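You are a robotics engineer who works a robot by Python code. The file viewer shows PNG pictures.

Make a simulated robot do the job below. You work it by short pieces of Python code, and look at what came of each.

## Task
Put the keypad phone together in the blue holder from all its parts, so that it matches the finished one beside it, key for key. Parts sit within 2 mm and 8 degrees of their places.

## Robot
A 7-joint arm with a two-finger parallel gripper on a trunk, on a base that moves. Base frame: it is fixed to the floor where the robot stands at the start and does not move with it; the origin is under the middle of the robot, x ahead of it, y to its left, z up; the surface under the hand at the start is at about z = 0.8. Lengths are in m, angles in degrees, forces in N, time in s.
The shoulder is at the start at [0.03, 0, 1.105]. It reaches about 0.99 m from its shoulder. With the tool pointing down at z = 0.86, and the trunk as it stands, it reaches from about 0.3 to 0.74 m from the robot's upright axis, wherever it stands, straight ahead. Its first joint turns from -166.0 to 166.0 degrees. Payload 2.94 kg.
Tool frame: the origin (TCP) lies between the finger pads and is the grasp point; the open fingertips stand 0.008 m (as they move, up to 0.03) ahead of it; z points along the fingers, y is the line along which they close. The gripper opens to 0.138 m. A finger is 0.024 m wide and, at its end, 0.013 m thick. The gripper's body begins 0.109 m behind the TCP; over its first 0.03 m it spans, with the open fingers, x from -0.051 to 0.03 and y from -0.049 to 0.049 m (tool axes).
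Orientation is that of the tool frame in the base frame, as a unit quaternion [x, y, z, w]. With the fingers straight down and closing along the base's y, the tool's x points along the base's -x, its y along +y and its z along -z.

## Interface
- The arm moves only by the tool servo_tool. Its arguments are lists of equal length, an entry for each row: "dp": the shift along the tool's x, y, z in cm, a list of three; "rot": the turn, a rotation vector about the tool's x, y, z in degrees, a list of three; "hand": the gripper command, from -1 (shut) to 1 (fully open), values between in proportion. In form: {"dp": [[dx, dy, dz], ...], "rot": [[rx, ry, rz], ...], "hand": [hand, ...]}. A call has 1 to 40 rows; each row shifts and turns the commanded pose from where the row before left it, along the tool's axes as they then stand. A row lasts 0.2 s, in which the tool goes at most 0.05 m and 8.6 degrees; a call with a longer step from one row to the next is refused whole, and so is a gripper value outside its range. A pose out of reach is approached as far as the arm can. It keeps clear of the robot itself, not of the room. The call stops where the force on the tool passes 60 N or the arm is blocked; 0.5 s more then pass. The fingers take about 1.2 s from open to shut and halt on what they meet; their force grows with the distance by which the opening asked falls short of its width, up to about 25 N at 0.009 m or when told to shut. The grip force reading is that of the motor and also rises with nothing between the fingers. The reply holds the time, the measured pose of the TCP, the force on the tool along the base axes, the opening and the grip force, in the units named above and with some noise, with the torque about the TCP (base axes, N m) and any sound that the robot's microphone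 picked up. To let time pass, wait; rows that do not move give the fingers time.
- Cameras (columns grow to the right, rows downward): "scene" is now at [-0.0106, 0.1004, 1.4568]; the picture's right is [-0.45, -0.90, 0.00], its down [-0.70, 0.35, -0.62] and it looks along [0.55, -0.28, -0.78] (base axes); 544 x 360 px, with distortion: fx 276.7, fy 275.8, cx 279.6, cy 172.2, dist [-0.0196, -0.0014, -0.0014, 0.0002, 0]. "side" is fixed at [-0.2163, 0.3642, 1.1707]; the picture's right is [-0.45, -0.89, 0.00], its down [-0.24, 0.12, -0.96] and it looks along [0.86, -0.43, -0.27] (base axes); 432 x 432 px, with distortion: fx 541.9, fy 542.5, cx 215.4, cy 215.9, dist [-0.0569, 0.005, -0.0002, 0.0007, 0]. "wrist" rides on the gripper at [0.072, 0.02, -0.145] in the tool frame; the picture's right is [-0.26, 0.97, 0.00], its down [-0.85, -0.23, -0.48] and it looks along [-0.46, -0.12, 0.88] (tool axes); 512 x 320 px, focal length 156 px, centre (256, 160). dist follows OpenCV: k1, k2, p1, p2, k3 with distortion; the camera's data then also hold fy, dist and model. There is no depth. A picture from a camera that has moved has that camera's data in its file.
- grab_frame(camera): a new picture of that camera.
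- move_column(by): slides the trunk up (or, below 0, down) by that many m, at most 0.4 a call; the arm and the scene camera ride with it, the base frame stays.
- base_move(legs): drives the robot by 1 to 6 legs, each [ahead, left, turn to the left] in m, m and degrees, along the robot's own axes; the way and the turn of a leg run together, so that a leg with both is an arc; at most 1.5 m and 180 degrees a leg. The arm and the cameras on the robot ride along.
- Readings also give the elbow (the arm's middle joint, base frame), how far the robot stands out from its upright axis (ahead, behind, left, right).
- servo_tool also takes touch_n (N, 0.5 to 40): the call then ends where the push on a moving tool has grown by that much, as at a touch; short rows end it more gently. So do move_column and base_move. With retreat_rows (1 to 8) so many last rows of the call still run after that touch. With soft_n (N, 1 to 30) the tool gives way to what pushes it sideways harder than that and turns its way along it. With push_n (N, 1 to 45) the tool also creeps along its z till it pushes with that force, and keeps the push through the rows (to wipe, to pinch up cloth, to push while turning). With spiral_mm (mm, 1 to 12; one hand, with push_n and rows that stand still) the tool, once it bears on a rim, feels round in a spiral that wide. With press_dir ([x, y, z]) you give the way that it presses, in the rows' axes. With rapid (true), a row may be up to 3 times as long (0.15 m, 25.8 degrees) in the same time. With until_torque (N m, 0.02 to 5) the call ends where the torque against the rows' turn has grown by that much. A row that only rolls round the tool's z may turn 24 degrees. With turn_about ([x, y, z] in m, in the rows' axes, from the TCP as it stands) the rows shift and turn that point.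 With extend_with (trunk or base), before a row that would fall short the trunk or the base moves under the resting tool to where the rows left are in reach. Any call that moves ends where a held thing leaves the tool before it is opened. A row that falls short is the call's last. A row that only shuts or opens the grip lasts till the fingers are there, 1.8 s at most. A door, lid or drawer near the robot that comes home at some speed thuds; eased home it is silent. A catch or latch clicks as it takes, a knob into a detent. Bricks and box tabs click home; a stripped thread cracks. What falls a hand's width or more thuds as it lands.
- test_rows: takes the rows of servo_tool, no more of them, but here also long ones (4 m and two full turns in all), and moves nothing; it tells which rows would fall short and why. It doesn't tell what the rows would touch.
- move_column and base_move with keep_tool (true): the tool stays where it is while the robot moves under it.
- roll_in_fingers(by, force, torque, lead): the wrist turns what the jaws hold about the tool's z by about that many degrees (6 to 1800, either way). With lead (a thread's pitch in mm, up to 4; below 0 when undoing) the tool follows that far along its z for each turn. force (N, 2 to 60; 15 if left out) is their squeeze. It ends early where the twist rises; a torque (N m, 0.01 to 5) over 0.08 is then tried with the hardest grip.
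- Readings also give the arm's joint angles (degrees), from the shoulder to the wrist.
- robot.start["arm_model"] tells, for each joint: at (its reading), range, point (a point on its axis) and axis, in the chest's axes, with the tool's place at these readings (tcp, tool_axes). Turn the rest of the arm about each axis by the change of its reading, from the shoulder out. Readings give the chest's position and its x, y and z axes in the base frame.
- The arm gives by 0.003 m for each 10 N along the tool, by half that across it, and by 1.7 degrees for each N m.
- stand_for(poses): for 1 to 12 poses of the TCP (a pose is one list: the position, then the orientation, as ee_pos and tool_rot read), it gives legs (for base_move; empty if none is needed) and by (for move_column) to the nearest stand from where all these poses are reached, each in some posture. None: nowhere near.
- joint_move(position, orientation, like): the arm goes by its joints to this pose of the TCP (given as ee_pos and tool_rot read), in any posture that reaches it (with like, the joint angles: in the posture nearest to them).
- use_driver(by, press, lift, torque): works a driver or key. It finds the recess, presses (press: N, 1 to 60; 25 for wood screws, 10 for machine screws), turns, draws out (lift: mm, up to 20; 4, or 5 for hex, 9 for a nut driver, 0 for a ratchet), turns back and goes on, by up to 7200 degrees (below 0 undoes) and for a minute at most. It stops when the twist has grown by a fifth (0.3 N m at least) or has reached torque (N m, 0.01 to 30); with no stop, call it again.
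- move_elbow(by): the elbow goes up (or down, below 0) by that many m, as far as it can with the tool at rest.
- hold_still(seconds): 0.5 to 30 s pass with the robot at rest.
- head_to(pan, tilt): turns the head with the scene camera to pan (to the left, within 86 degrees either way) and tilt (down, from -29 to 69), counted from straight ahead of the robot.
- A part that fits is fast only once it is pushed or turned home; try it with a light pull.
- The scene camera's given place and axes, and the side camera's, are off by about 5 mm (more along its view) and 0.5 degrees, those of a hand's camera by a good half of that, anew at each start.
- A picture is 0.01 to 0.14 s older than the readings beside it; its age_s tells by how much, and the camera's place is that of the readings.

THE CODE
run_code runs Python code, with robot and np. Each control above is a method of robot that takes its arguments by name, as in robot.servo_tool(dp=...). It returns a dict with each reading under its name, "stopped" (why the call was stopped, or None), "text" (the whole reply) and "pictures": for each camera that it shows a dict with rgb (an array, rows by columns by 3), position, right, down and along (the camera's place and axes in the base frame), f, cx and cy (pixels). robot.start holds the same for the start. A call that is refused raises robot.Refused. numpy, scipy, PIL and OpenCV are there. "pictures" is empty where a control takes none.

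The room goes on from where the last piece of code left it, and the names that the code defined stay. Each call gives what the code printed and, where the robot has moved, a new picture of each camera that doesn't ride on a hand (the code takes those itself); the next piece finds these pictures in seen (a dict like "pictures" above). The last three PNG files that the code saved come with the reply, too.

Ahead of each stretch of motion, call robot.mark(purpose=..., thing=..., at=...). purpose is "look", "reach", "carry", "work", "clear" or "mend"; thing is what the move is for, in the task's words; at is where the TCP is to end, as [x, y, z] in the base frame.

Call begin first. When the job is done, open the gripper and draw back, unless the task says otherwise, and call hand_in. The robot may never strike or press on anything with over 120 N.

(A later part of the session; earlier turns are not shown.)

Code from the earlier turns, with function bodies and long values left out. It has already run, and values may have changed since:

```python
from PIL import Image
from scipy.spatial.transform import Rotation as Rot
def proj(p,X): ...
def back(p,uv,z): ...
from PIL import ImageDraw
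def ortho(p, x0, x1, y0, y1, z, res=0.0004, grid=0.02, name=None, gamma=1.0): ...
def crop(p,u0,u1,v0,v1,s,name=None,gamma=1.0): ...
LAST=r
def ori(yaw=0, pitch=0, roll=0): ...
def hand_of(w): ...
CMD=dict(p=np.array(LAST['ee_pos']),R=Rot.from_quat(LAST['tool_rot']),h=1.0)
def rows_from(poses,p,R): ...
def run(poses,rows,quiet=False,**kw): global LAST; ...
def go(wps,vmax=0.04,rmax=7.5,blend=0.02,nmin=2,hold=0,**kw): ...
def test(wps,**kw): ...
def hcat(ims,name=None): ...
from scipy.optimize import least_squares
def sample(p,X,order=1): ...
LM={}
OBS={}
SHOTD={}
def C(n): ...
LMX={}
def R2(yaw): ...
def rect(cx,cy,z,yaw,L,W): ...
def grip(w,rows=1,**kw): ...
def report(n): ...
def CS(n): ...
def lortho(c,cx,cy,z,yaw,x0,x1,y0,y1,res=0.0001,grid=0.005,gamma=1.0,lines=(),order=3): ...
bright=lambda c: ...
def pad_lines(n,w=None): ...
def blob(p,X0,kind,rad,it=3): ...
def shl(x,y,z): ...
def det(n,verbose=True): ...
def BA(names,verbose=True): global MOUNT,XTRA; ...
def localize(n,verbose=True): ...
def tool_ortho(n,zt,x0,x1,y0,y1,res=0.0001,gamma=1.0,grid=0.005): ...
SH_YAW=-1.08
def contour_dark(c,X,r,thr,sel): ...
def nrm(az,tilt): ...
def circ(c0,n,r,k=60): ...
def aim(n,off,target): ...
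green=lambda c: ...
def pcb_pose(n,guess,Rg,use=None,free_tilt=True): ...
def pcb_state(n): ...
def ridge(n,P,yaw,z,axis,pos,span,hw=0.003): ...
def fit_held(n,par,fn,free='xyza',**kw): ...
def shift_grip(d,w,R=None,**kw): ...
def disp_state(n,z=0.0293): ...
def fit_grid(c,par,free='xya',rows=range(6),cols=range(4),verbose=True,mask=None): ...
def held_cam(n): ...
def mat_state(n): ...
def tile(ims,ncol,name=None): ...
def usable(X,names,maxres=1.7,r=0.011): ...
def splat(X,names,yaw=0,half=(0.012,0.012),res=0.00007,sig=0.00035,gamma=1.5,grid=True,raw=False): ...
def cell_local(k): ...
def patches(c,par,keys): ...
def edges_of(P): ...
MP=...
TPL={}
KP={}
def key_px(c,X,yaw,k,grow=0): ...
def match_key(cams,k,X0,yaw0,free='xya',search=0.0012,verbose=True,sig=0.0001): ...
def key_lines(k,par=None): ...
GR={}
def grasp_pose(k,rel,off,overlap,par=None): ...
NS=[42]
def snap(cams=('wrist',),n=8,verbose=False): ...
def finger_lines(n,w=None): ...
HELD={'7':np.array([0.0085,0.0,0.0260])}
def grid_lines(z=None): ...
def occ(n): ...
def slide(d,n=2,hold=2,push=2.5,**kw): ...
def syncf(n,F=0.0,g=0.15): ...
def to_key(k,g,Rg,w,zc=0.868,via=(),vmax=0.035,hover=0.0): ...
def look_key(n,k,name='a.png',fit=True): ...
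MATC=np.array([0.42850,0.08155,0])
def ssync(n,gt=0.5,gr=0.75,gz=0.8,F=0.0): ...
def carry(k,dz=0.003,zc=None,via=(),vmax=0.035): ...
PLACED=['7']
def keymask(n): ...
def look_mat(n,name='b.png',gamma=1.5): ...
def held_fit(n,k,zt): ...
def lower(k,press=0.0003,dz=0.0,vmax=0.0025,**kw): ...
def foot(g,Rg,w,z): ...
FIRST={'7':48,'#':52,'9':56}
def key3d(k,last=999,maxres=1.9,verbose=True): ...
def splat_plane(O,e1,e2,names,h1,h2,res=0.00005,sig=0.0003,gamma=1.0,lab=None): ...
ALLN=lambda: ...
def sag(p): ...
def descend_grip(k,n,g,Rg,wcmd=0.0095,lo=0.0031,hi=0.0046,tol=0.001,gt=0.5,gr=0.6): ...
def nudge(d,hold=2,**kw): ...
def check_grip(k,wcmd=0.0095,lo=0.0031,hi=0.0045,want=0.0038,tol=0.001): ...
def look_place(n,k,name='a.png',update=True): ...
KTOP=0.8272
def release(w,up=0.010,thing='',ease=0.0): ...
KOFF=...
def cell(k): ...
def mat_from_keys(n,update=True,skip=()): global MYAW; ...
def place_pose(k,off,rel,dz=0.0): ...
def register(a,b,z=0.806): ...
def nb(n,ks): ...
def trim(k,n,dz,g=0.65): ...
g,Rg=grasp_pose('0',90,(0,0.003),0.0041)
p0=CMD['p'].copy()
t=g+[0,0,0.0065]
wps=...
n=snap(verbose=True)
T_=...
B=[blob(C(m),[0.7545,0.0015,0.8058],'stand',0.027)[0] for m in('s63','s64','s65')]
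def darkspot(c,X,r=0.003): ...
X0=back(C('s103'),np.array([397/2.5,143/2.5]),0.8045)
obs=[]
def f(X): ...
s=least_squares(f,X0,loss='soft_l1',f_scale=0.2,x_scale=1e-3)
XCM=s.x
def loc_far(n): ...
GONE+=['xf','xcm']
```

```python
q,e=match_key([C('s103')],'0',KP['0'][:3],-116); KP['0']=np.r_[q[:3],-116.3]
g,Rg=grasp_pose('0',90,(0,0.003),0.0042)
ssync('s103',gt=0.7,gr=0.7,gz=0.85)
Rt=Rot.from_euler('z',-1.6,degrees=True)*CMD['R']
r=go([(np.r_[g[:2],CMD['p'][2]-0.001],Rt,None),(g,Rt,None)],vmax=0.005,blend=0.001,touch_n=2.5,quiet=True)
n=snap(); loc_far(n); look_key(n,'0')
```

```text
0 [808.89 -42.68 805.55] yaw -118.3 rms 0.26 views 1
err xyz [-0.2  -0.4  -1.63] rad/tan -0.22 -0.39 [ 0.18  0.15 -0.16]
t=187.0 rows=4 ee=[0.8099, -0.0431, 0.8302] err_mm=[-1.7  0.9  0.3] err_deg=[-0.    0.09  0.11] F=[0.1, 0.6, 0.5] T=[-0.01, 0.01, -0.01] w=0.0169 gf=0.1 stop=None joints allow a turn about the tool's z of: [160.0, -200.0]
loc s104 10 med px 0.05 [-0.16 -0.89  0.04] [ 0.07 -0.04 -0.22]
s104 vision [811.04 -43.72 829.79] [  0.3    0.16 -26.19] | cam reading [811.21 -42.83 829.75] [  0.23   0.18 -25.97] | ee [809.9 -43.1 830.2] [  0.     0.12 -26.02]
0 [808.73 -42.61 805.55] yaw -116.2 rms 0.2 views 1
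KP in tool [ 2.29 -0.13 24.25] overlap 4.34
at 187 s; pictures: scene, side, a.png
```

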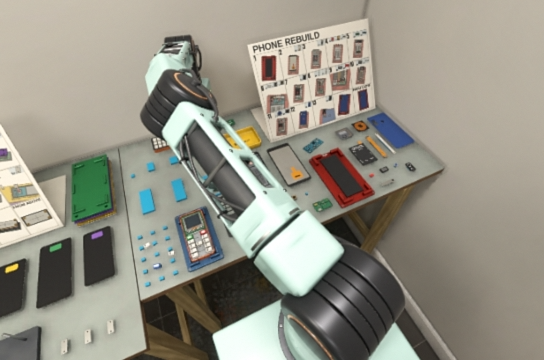

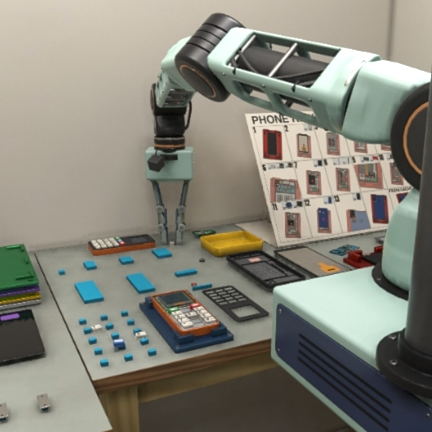

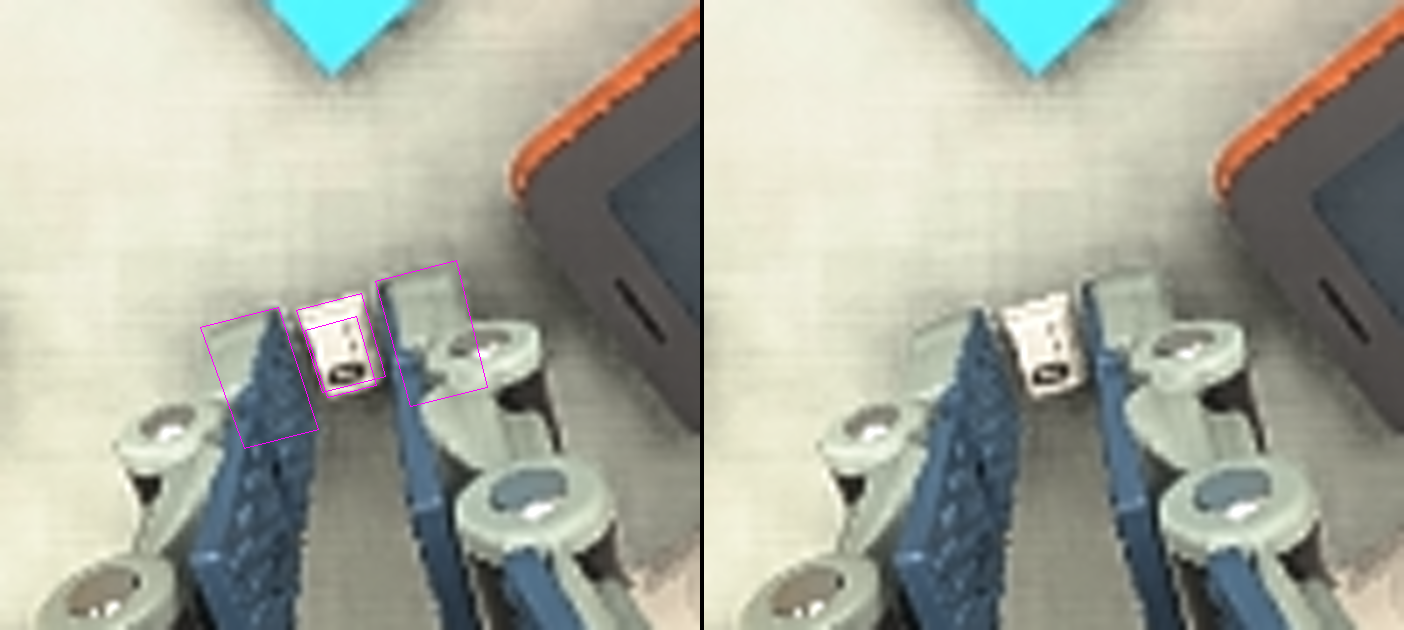

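```python
r=grip(0.005); n=snap(); loc_far(n); look_key(n,'0',fit=False); o=held_fit(n,'0',0.80555)
HELD['0']=np.array([0.5*(o[0]+0.00245),0.0001,o[2]])
if 0.009<r['grip_width']<0.0104 and r['gripper_force']>8 and o[2]<0.025:
    ssync(n); r=carry('0',dz=0.0085,vmax=0.04); print(LAST['joint angles']); n=snap(verbose=True); look_place(n,'0','b.png')
```

```text
t=187.8 rows=1 ee=[0.81, -0.0429, 0.8304] err_mm=[-1.6  1.1  0.5] err_deg=[0.11 0.06 0.11] F=[-1.5, 0.5, 0.2] T=[0.02, 0.01, 0.0] w=0.0097 gf=16.3 stop=None mean force: [0.08, 0.04, 0.02] joints allow a turn about the tool's z of: [160.0, -200.0]
loc s105 10 med px 0.05 [-0.08 -0.7   0.05] [ 0.06 -0.04 -0.22]
s105 vision [811.18 -43.39 830.01] [  0.31   0.14 -26.18] | cam reading [811.26 -42.69 829.96] [  0.25   0.17 -25.96] | ee [810.  -42.9 830.4] [  0.12   0.12 -26.01]
KP in tool [ 2.28 -0.49 24.47] overlap 4.12
0 [809.01 -42.12 805.55] yaw -117.4 rms 0.44 views 1
in tool [ 2.42  0.07 24.47]
err xyz [-0.4   0.62  0.08] rad/tan -0.38 0.64 [ 0.31  0.05 -0.05]
t=192.1 rows=19 ee=[0.4036, 0.0839, 0.8596] err_mm=[ 0.7  0.4 -0.6] err_deg=[-0.24  0.08 -0.  ] F=[0.5, -0.3, -0.2] T=[-0.02, -0.02, 0.02] w=0.0097 gf=16.1 stop=None joints allow a turn about the tool's z of: [300.0, -180.0]
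[-57.6, 20.1, -30.4, 138.5, 23.0, 26.0, -81.2]
loc s106 19 med px 0.07 [-0.11 -0.48 -0.61] [-0.02 -0.02 -0.11]
s106 vision [402.72  84.48 860.39] [-0.13  0.34 89.01] | cam reading [402.83  84.97 861.  ] [-0.1   0.34 89.11] | ee [403.6  83.9 859.6] [-0.13  0.25 89.03]
# [-0.12  0.27] 0.28; 9 [0.13 0.07] 0.34; 6 [ 0.01 -0.02] 0.29; 3 [ 0.04 -0.04] 0.27; END [0.1 0.3] 0.32; 
mat shift [0.2  0.48 0.3 ] now [428.12  81.1 ] -0.67
held 0 fit in tool [ 2.37  0.24 24.47] rms 0.74 | model minus cell [-0.43  0.53  8.73]
at 192 s; pictures: scene, side, a.png, b.png
```

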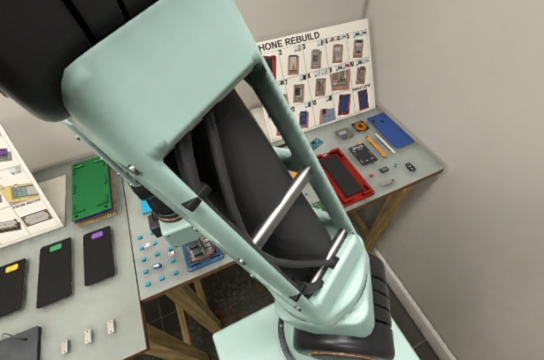

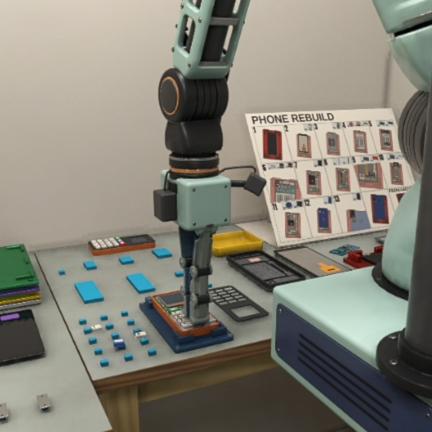

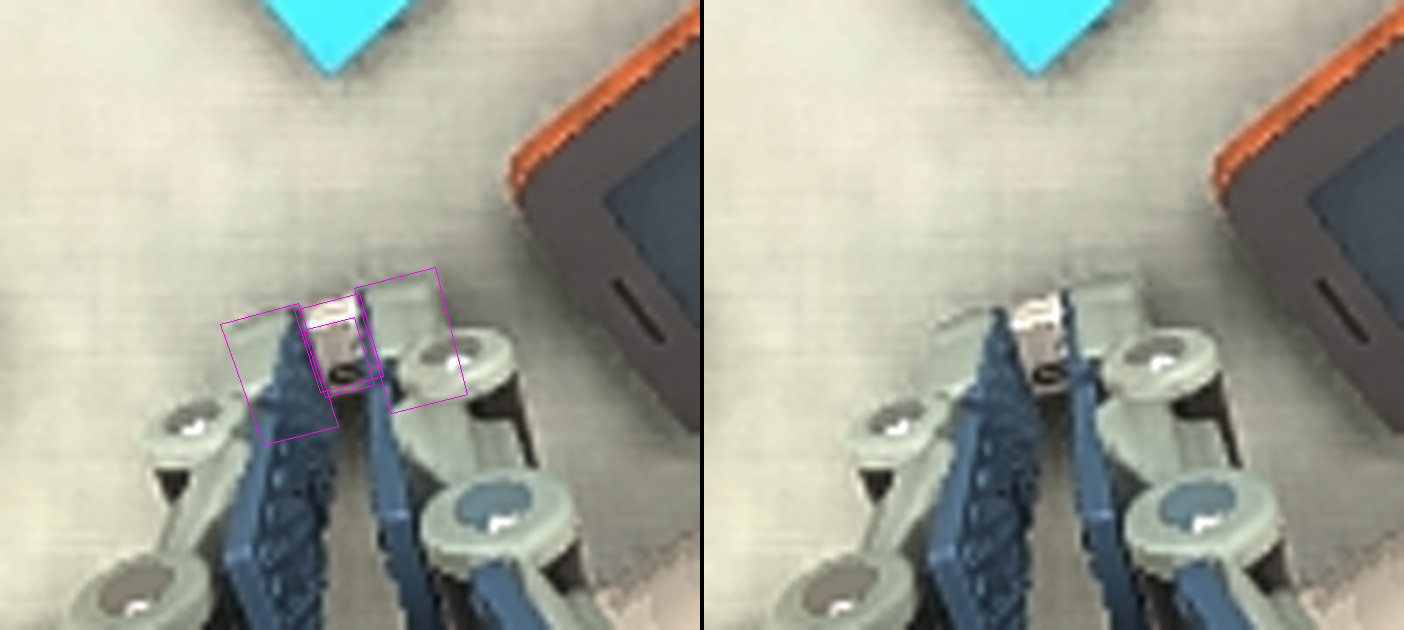

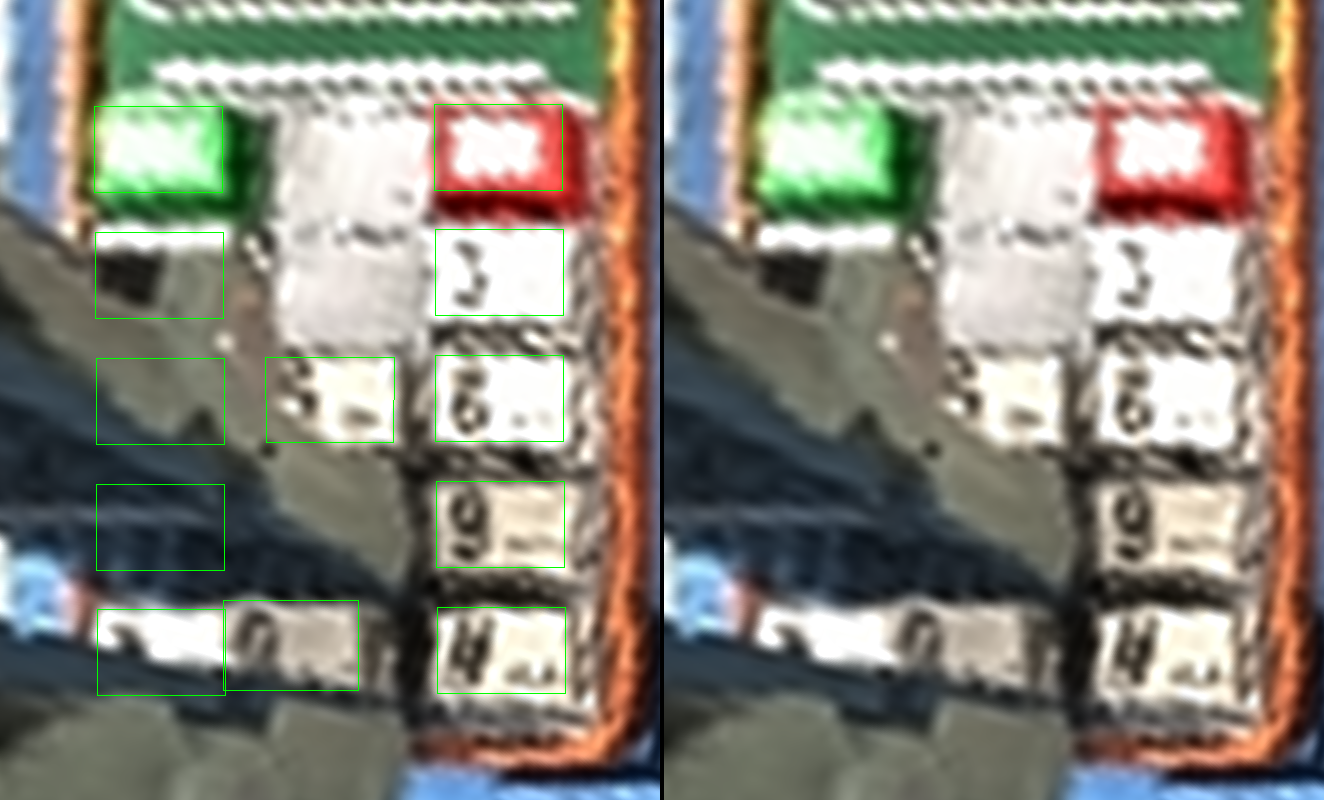

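```python
KOFF['9']=np.array([0.1,0.15])*1e-3; KOFF['END']=np.array([0.1,0.2])*1e-3; KOFF['1']=np.array([0.15,-0.1])*1e-3
MYAW=-0.85; mat_from_keys('s106')
ssync('s106',gt=0.5,gr=0.5)
r=lower('0',press=0.0,dz=0.0051)
n=snap(verbose=True); look_place(n,'0')
```

```text
# [-0.11  0.24] 0.28; 9 [0.14 0.05] 0.34; 6 [ 0.01 -0.03] 0.29; 3 [ 0.04 -0.04] 0.27; END [0.1  0.31] 0.32; 
mat shift [0.02 0.01 0.12] now [428.14  81.1 ] -0.73
err xyz [-0.18  1.    0.22] rad/tan 0.3 0.97 [-0.3   0.13 -0.02]
t=193.1 rows=5 ee=[0.4048, 0.0842, 0.8562] err_mm=[ 1.7  0.3 -0.6] err_deg=[-0.2   0.06  0.  ] F=[0.8, -0.1, 0.1] T=[0.0, -0.02, 0.01] w=0.0097 gf=16.1 stop=None mean force: [-0.11, 0.31, 0.01] joints allow a turn about the tool's z of: [300.0, -180.0]
loc s107 19 med px 0.06 [-1.59 -0.16 -0.72] [ 0.03 -0.01  0.03]
s107 vision [403.96  84.35 856.69] [-0.1   0.38 88.89] | cam reading [405.54  84.51 857.4 ] [-0.12  0.42 88.86] | ee [404.8  84.2 856.2] [-0.13  0.25 89.03]
# [-0.03  0.16] 0.31; 9 [0.17 0.16] 0.4; 6 [0.15 0.03] 0.21; 3 [-0.09 -0.06] 0.25; END [0.05 0.21] 0.33; 
mat shift [ 0.18 -0.08 -0.01] now [428.32  81.02] -0.74
held 0 fit in tool [ 2.41  0.24 24.47] rms 0.65 | model minus cell [0.58 0.44 5.03]
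at 193 s; pictures: scene, side, a.png
```

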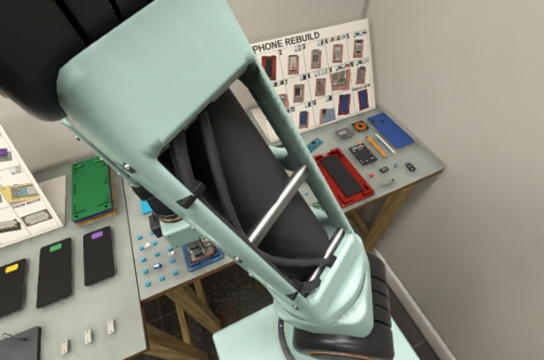

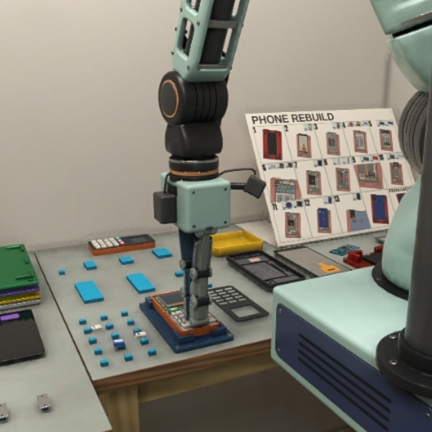

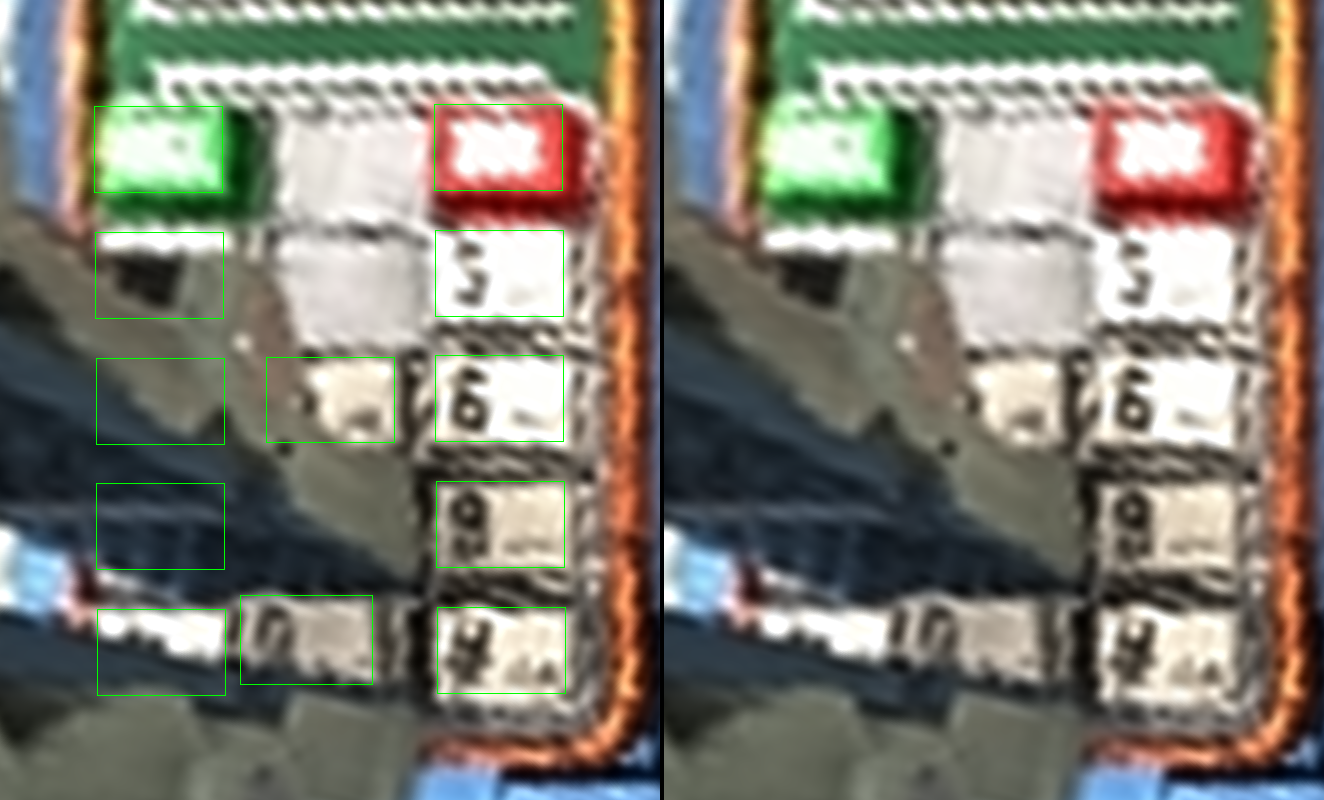

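```python
def trim(k,n,dz,g=0.65):
    ssync(n,gt=g,gr=g,gz=0.7); pp,Rp=place_pose(k,HELD[k],GR[k]['rel'],dz); d=pp-CMD['p']; print('cmd',(d*1000).round(2))
    poses=[(pp,CMD['R'],CMD['h'])]*2
    r=run(poses,rows_from(poses,CMD['p'],CMD['R']),quiet=True); n=snap(verbose=False); look_place(n,k); return n
n=trim('0','s107',0.0052,g=0.7)
```

```text
err xyz [ 0.86  0.5  -0.08] rad/tan 0.99 0.05 [-0.26  0.16 -0.14]
cmd [-0.42 -0.42  0.16]
t=193.6 rows=2 ee=[0.4049, 0.0841, 0.8563] err_mm=[ 1.6  0.3 -0.6] err_deg=[-0.16  0.04  0.02] F=[-0.3, 0.2, 0.0] T=[0.03, 0.02, -0.02] w=0.0097 gf=16.5 stop=None joints allow a turn about the tool's z of: [300.0, -180.0]
# [-0.02  0.16] 0.3; 9 [0.15 0.16] 0.4; 6 [0.14 0.04] 0.2; 3 [-0.13 -0.06] 0.25; END [0.07 0.22] 0.33; 
mat shift [ 0.03  0.01 -0.01] now [428.35  81.04] -0.74
held 0 fit in tool [ 2.41  0.23 24.47] rms 0.65 | model minus cell [0.6  0.35 5.09]
at 194 s; pictures: scene, side, a.png
```

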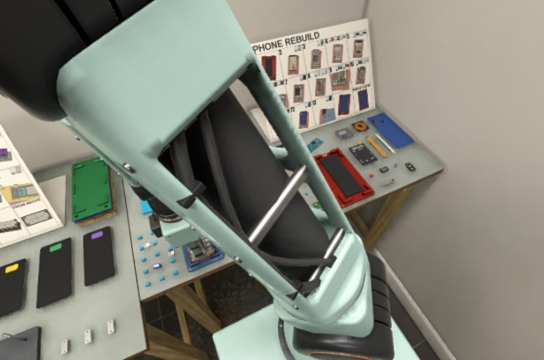

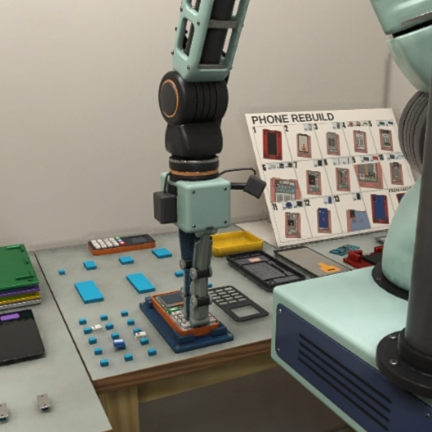

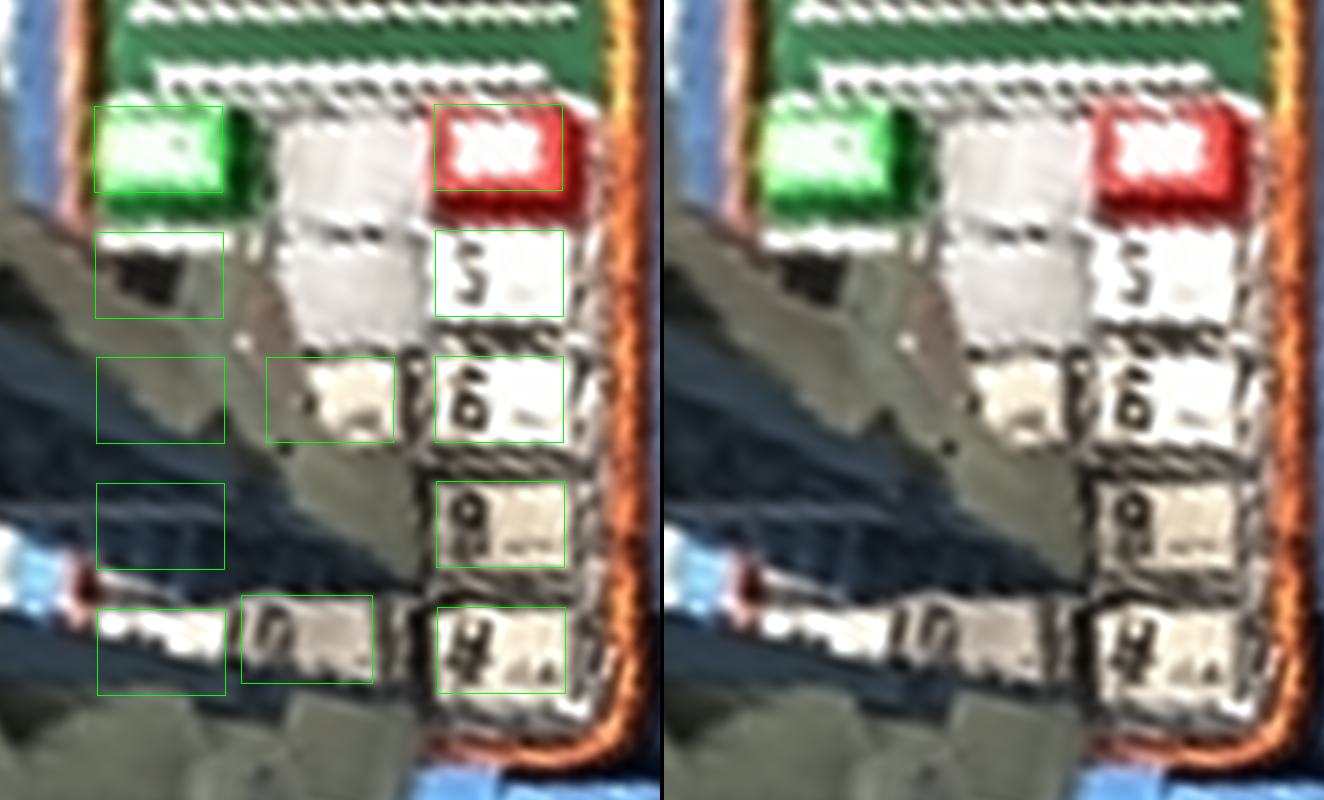

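```python
r=nudge([-0.00025,-0.00005,0.0001],hold=1); n=snap(); look_place(n,'0')
```

```text
t=194.1 rows=2 ee=[0.4036, 0.0839, 0.8569] err_mm=[ 0.6  0.2 -0.1] err_deg=[-0.16  0.04  0.02] F=[-0.1, -0.3, -0.2] T=[0.01, 0.0, 0.02] w=0.0097 gf=16.3 stop=None joints allow a turn about the tool's z of: [300.0, -180.0]
# [-0.08  0.17] 0.32; 9 [0.16 0.16] 0.39; 6 [ 0.09 -0.  ] 0.2; 3 [ 0.04 -0.01] 0.28; END [-0.1   0.19] 0.27; 
mat shift [-0.05 -0.09 -0.07] now [428.3   80.94] -0.81
held 0 fit in tool [ 2.39  0.23 24.47] rms 0.74 | model minus cell [-0.59 -0.16  5.13]
at 194 s; pictures: scene, side, a.png
```

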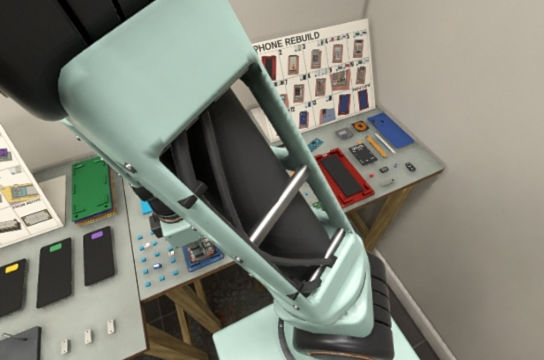

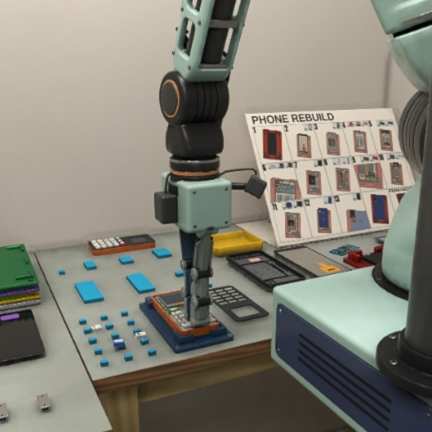

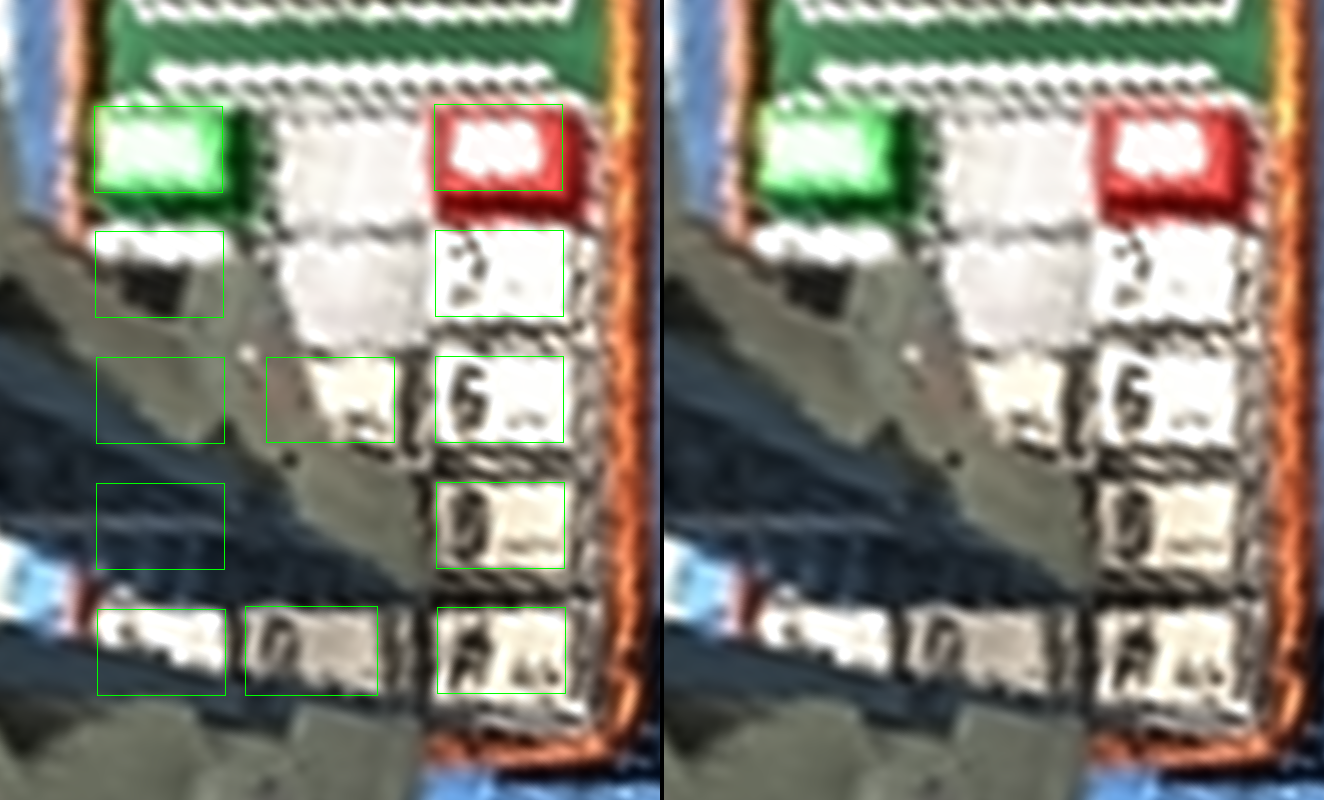

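```python
p0=CMD['p'].copy(); a=p0+[0.0014,0.0008,0.0001]; b=p0+[0.00055,0.00015,0]
poses=[(x,CMD['R'],CMD['h']) for x in(a,a,b,b)]
r=run(poses,rows_from(poses,CMD['p'],CMD['R']),quiet=True); n=snap(); look_place(n,'0')
```

```text
t=195.1 rows=4 ee=[0.4046, 0.0846, 0.8571] err_mm=[1.  0.7 0.1] err_deg=[-0.16  0.04  0.02] F=[0.0, -0.2, 0.6] T=[0.03, -0.03, 0.0] w=0.0097 gf=16.2 stop=None joints allow a turn about the tool's z of: [300.0, -180.0]
# [-0.19  0.13] 0.27; 9 [0.35 0.23] 0.34; 6 [0.11 0.03] 0.3; 3 [-0.09 -0.02] 0.33; END [0.09 0.18] 0.32; 
mat shift [ 0.1   0.13 -0.05] now [428.39  81.07] -0.87
held 0 fit in tool [ 2.42  0.24 24.47] rms 0.66 | model minus cell [-0.17 -0.12  5.5 ]
at 195 s; pictures: scene, side, a.png
```

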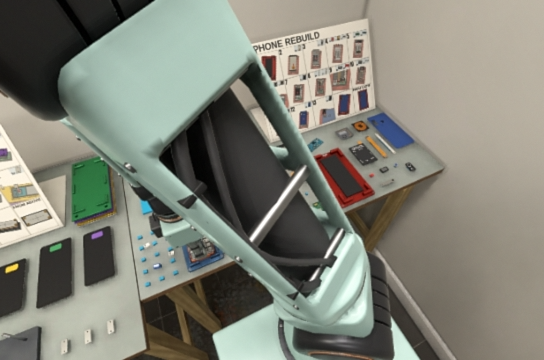

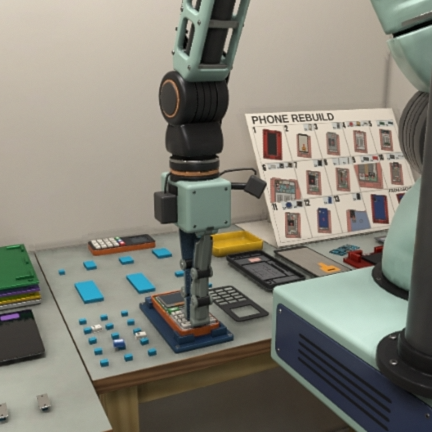

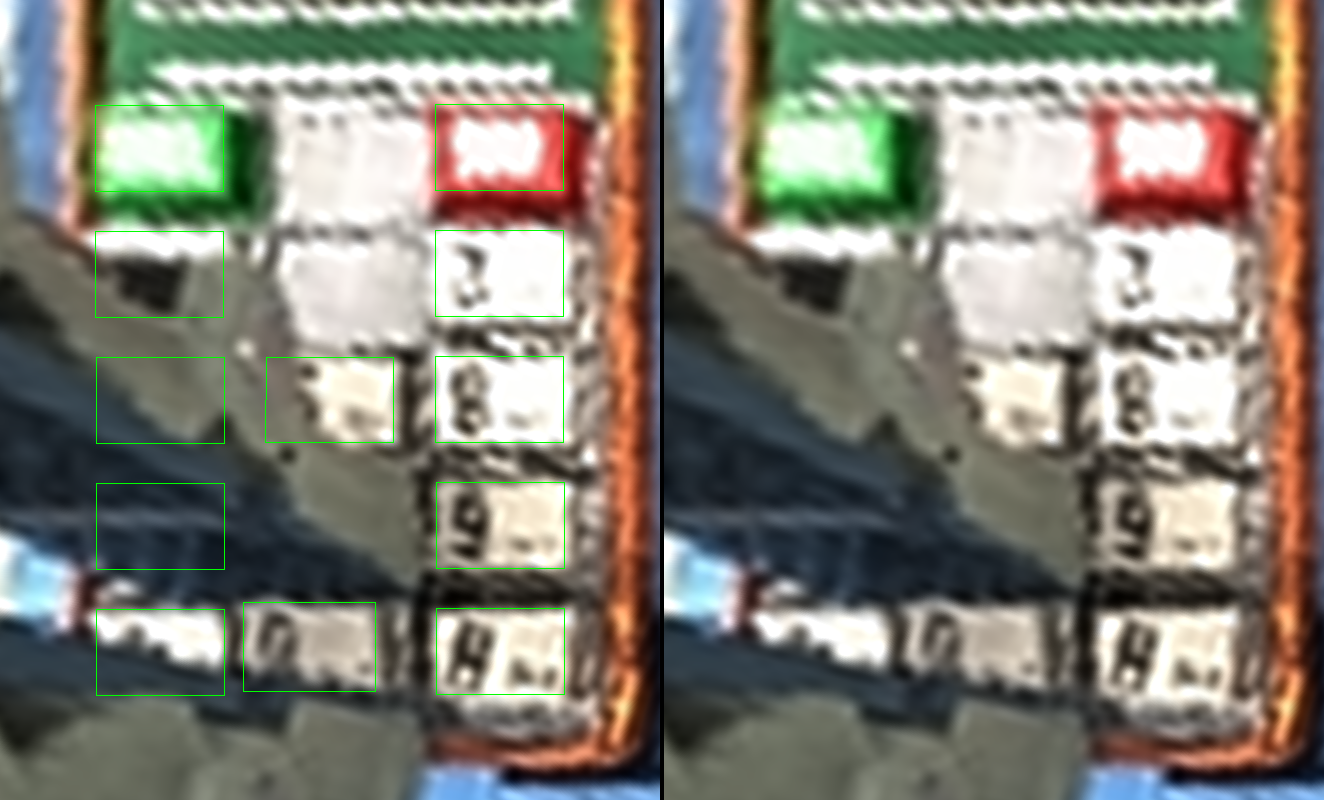

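```python
def drop(k,w):
    robot.mark(purpose='clear',thing='key '+k,at=(CMD['p']+[0,0,0.012]).tolist())
    r=grip(w); PLACED.append(k); FIRST[k]=NS[0]
    n=snap(verbose=True); mat_from_keys(n,True,skip=(k,))
    q,e=match_key([C(n)],k,np.r_[cell(k)[:2],KTOP],MYAW,free='xy'); print('dropped at',((q[:2]-cell(k)[:2])*1000).round(2))
    c=C(n); L=[rect(*cell(kk)[:2],KTOP,MYAW,0.0086,0.0128) for kk in PLACED]
    hcat([lortho(c,MATC[0],MATC[1],KTOP,SH_YAW,-0.04,0.04,-0.033,0.033,res=0.0001,grid=0,gamma=1.0,lines=L),lortho(c,MATC[0],MATC[1],KTOP,SH_YAW,-0.04,0.04,-0.033,0.033,res=0.0001,grid=0,gamma=1.0)]).save('a.png')
    return n
n=drop('0',0.0132)
# plan for key 2
us=[a for a,b in usable(KP['2'][:3],ALLN(),maxres=1.4,r=0.008)]
q,e=match_key([C(a) for a in us],'2',KP['2'][:3],KP['2'][3],free='xya')
g,Rg=grasp_pose('2',90,(0,0.0015),0.0041,par=np.r_[q[:3],9.0])
I=splat([0.492,0.2,0.8057],us,half=(0.035,0.035),res=0.0001,sig=0.0003,gamma=2.0,grid=False); d=ImageDraw.Draw(I)
for Ln in foot(g,Rg,0.015,0.8057)+[rect(*q[:3],9.0,0.01,0.0144)]:
    d.line([((0.235-p[1])/0.0001,(0.527-p[0])/0.0001) for p in Ln],fill=(255,0,255))
I.save('b.png')
```

```text
t=195.7 rows=1 ee=[0.4046, 0.0846, 0.8571] err_mm=[1.  0.7 0.1] err_deg=[-0.16  0.04  0.02] F=[-0.7, -0.2, -0.8] T=[0.02, -0.03, -0.01] w=0.0128 gf=0.1 stop=None mean force: [-0.03, -0.08, 0.06] joints allow a turn about the tool's z of: [300.0, -180.0]
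loc s111 19 med px 0.07 [-1.11  0.32 -0.19] [-0.03 -0.03 -0.05]
s111 vision [403.33  83.89 857.19] [ 0.01  0.34 88.92] | cam reading [404.44  83.57 857.38] [ 0.05  0.34 88.98] | ee [404.6  84.6 857.1] [-0.13  0.25 89.03]
# [-0.16  0.19] 0.29; 9 [0.15 0.06] 0.43; 6 [0.08 0.04] 0.35; 3 [-0.    0.02] 0.31; END [0.09 0.2 ] 0.28; 
mat shift [-0.08 -0.05  0.06] now [428.31  81.02] -0.8
0 [403.28  81.62 827.2 ] yaw -0.8 rms 0.29 views 1
dropped at [0.13 0.25]
2 [491.92 202.34 805.5 ] yaw 9.6 rms 0.36 views 15
at 196 s; pictures: scene, side, a.png, b.png
```

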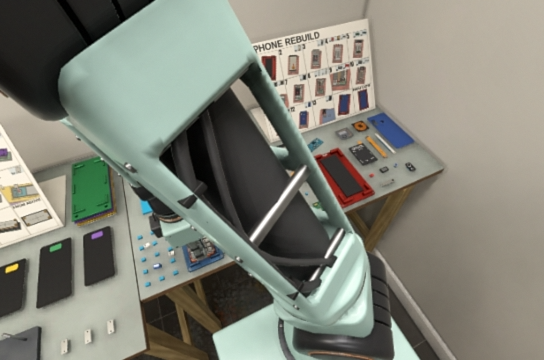

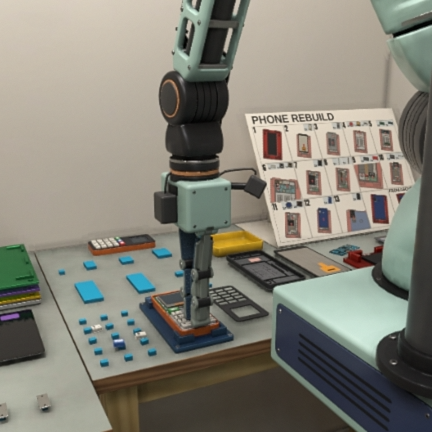

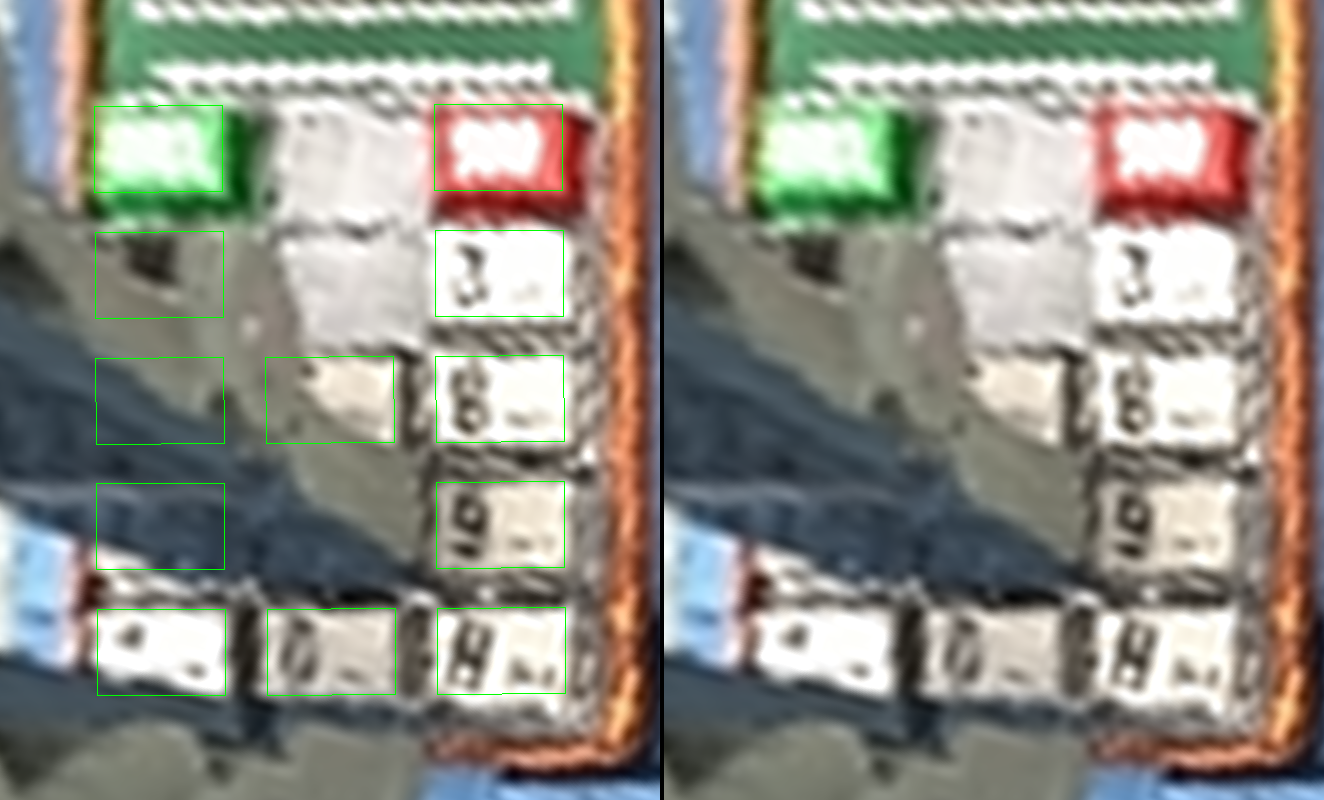

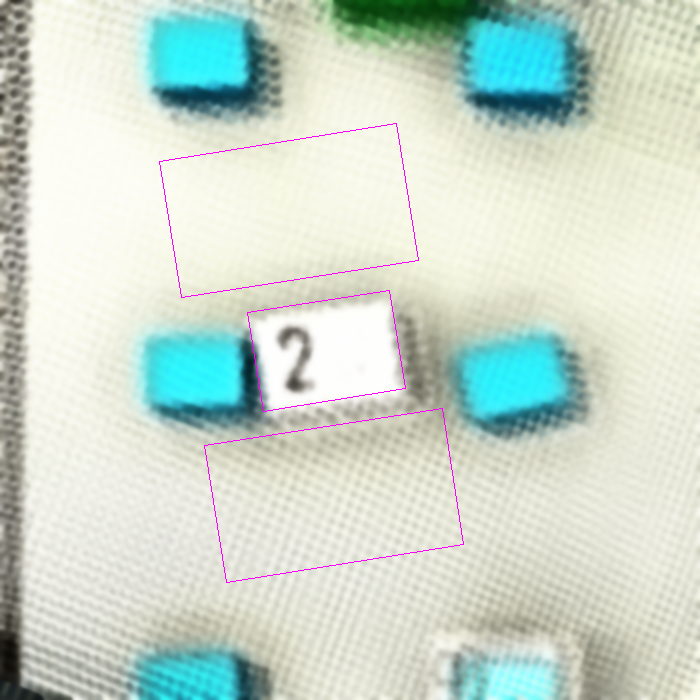

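```python
KP['2']=np.r_[q[:2],0.80555,9.3]
ssync('s111')
g,Rg=grasp_pose('2',90,(-0.00025,0.0008),0.0041); print(g)
r=to_key('2',g,Rg,0.0155,hover=0.0068,vmax=0.035,zc=0.872)
n=snap(verbose=True); look_key(n,'2'); look_mat(n)
lortho(C(n),*KP['2'],-0.025,0.025,-0.028,0.028,res=0.00008,gamma=1.2,lines=foot(g,Rg,0.0155,0.8057)).save('c.png')
```

```text
err xyz [-0.25  0.    0.22] rad/tan -0.22 0.12 [-0.12  0.18 -0.08]
[0.49154799 0.20309149 0.83003679]
t=197.9 rows=8 ee=[0.4912, 0.2021, 0.8382] err_mm=[-0.3 -1.   0.9] err_deg=[ 0.01 -0.16  0.19] F=[-0.3, -0.6, 0.6] T=[0.0, 0.03, 0.02] w=0.0147 gf=0.0 stop=None joints allow a turn about the tool's z of: [290.0, -160.0]
loc s112 9 med px 0.11 [-0.61 -0.41 -0.05] [-0.01 -0.01 -0.05]
s112 vision [491.27 202.36 837.66] [-0.38 -0.05 99.42] | cam reading [491.88 202.78 837.71] [-0.37 -0.05 99.46] | ee [491.2 202.1 838.2] [-0.13 -0.13 99.49]
2 [491.96 202.56 805.55] yaw 7.7 rms 0.3 views 1
KP in tool [-0.   -0.51 32.11] overlap -3.53
no grid
   7 [-0.38 -0.61] -0.9 0.29;   * [-0.5  -0.45] -2.3 0.26;   4 [-0.59 -0.71] -1.2 0.32;   1 [-0.34 -0.7 ] -0.9 0.44;   CALL [-0.44 -0.67] -1.3 0.53;
at 198 s; pictures: scene, side, a.png, b.png, c.png
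```

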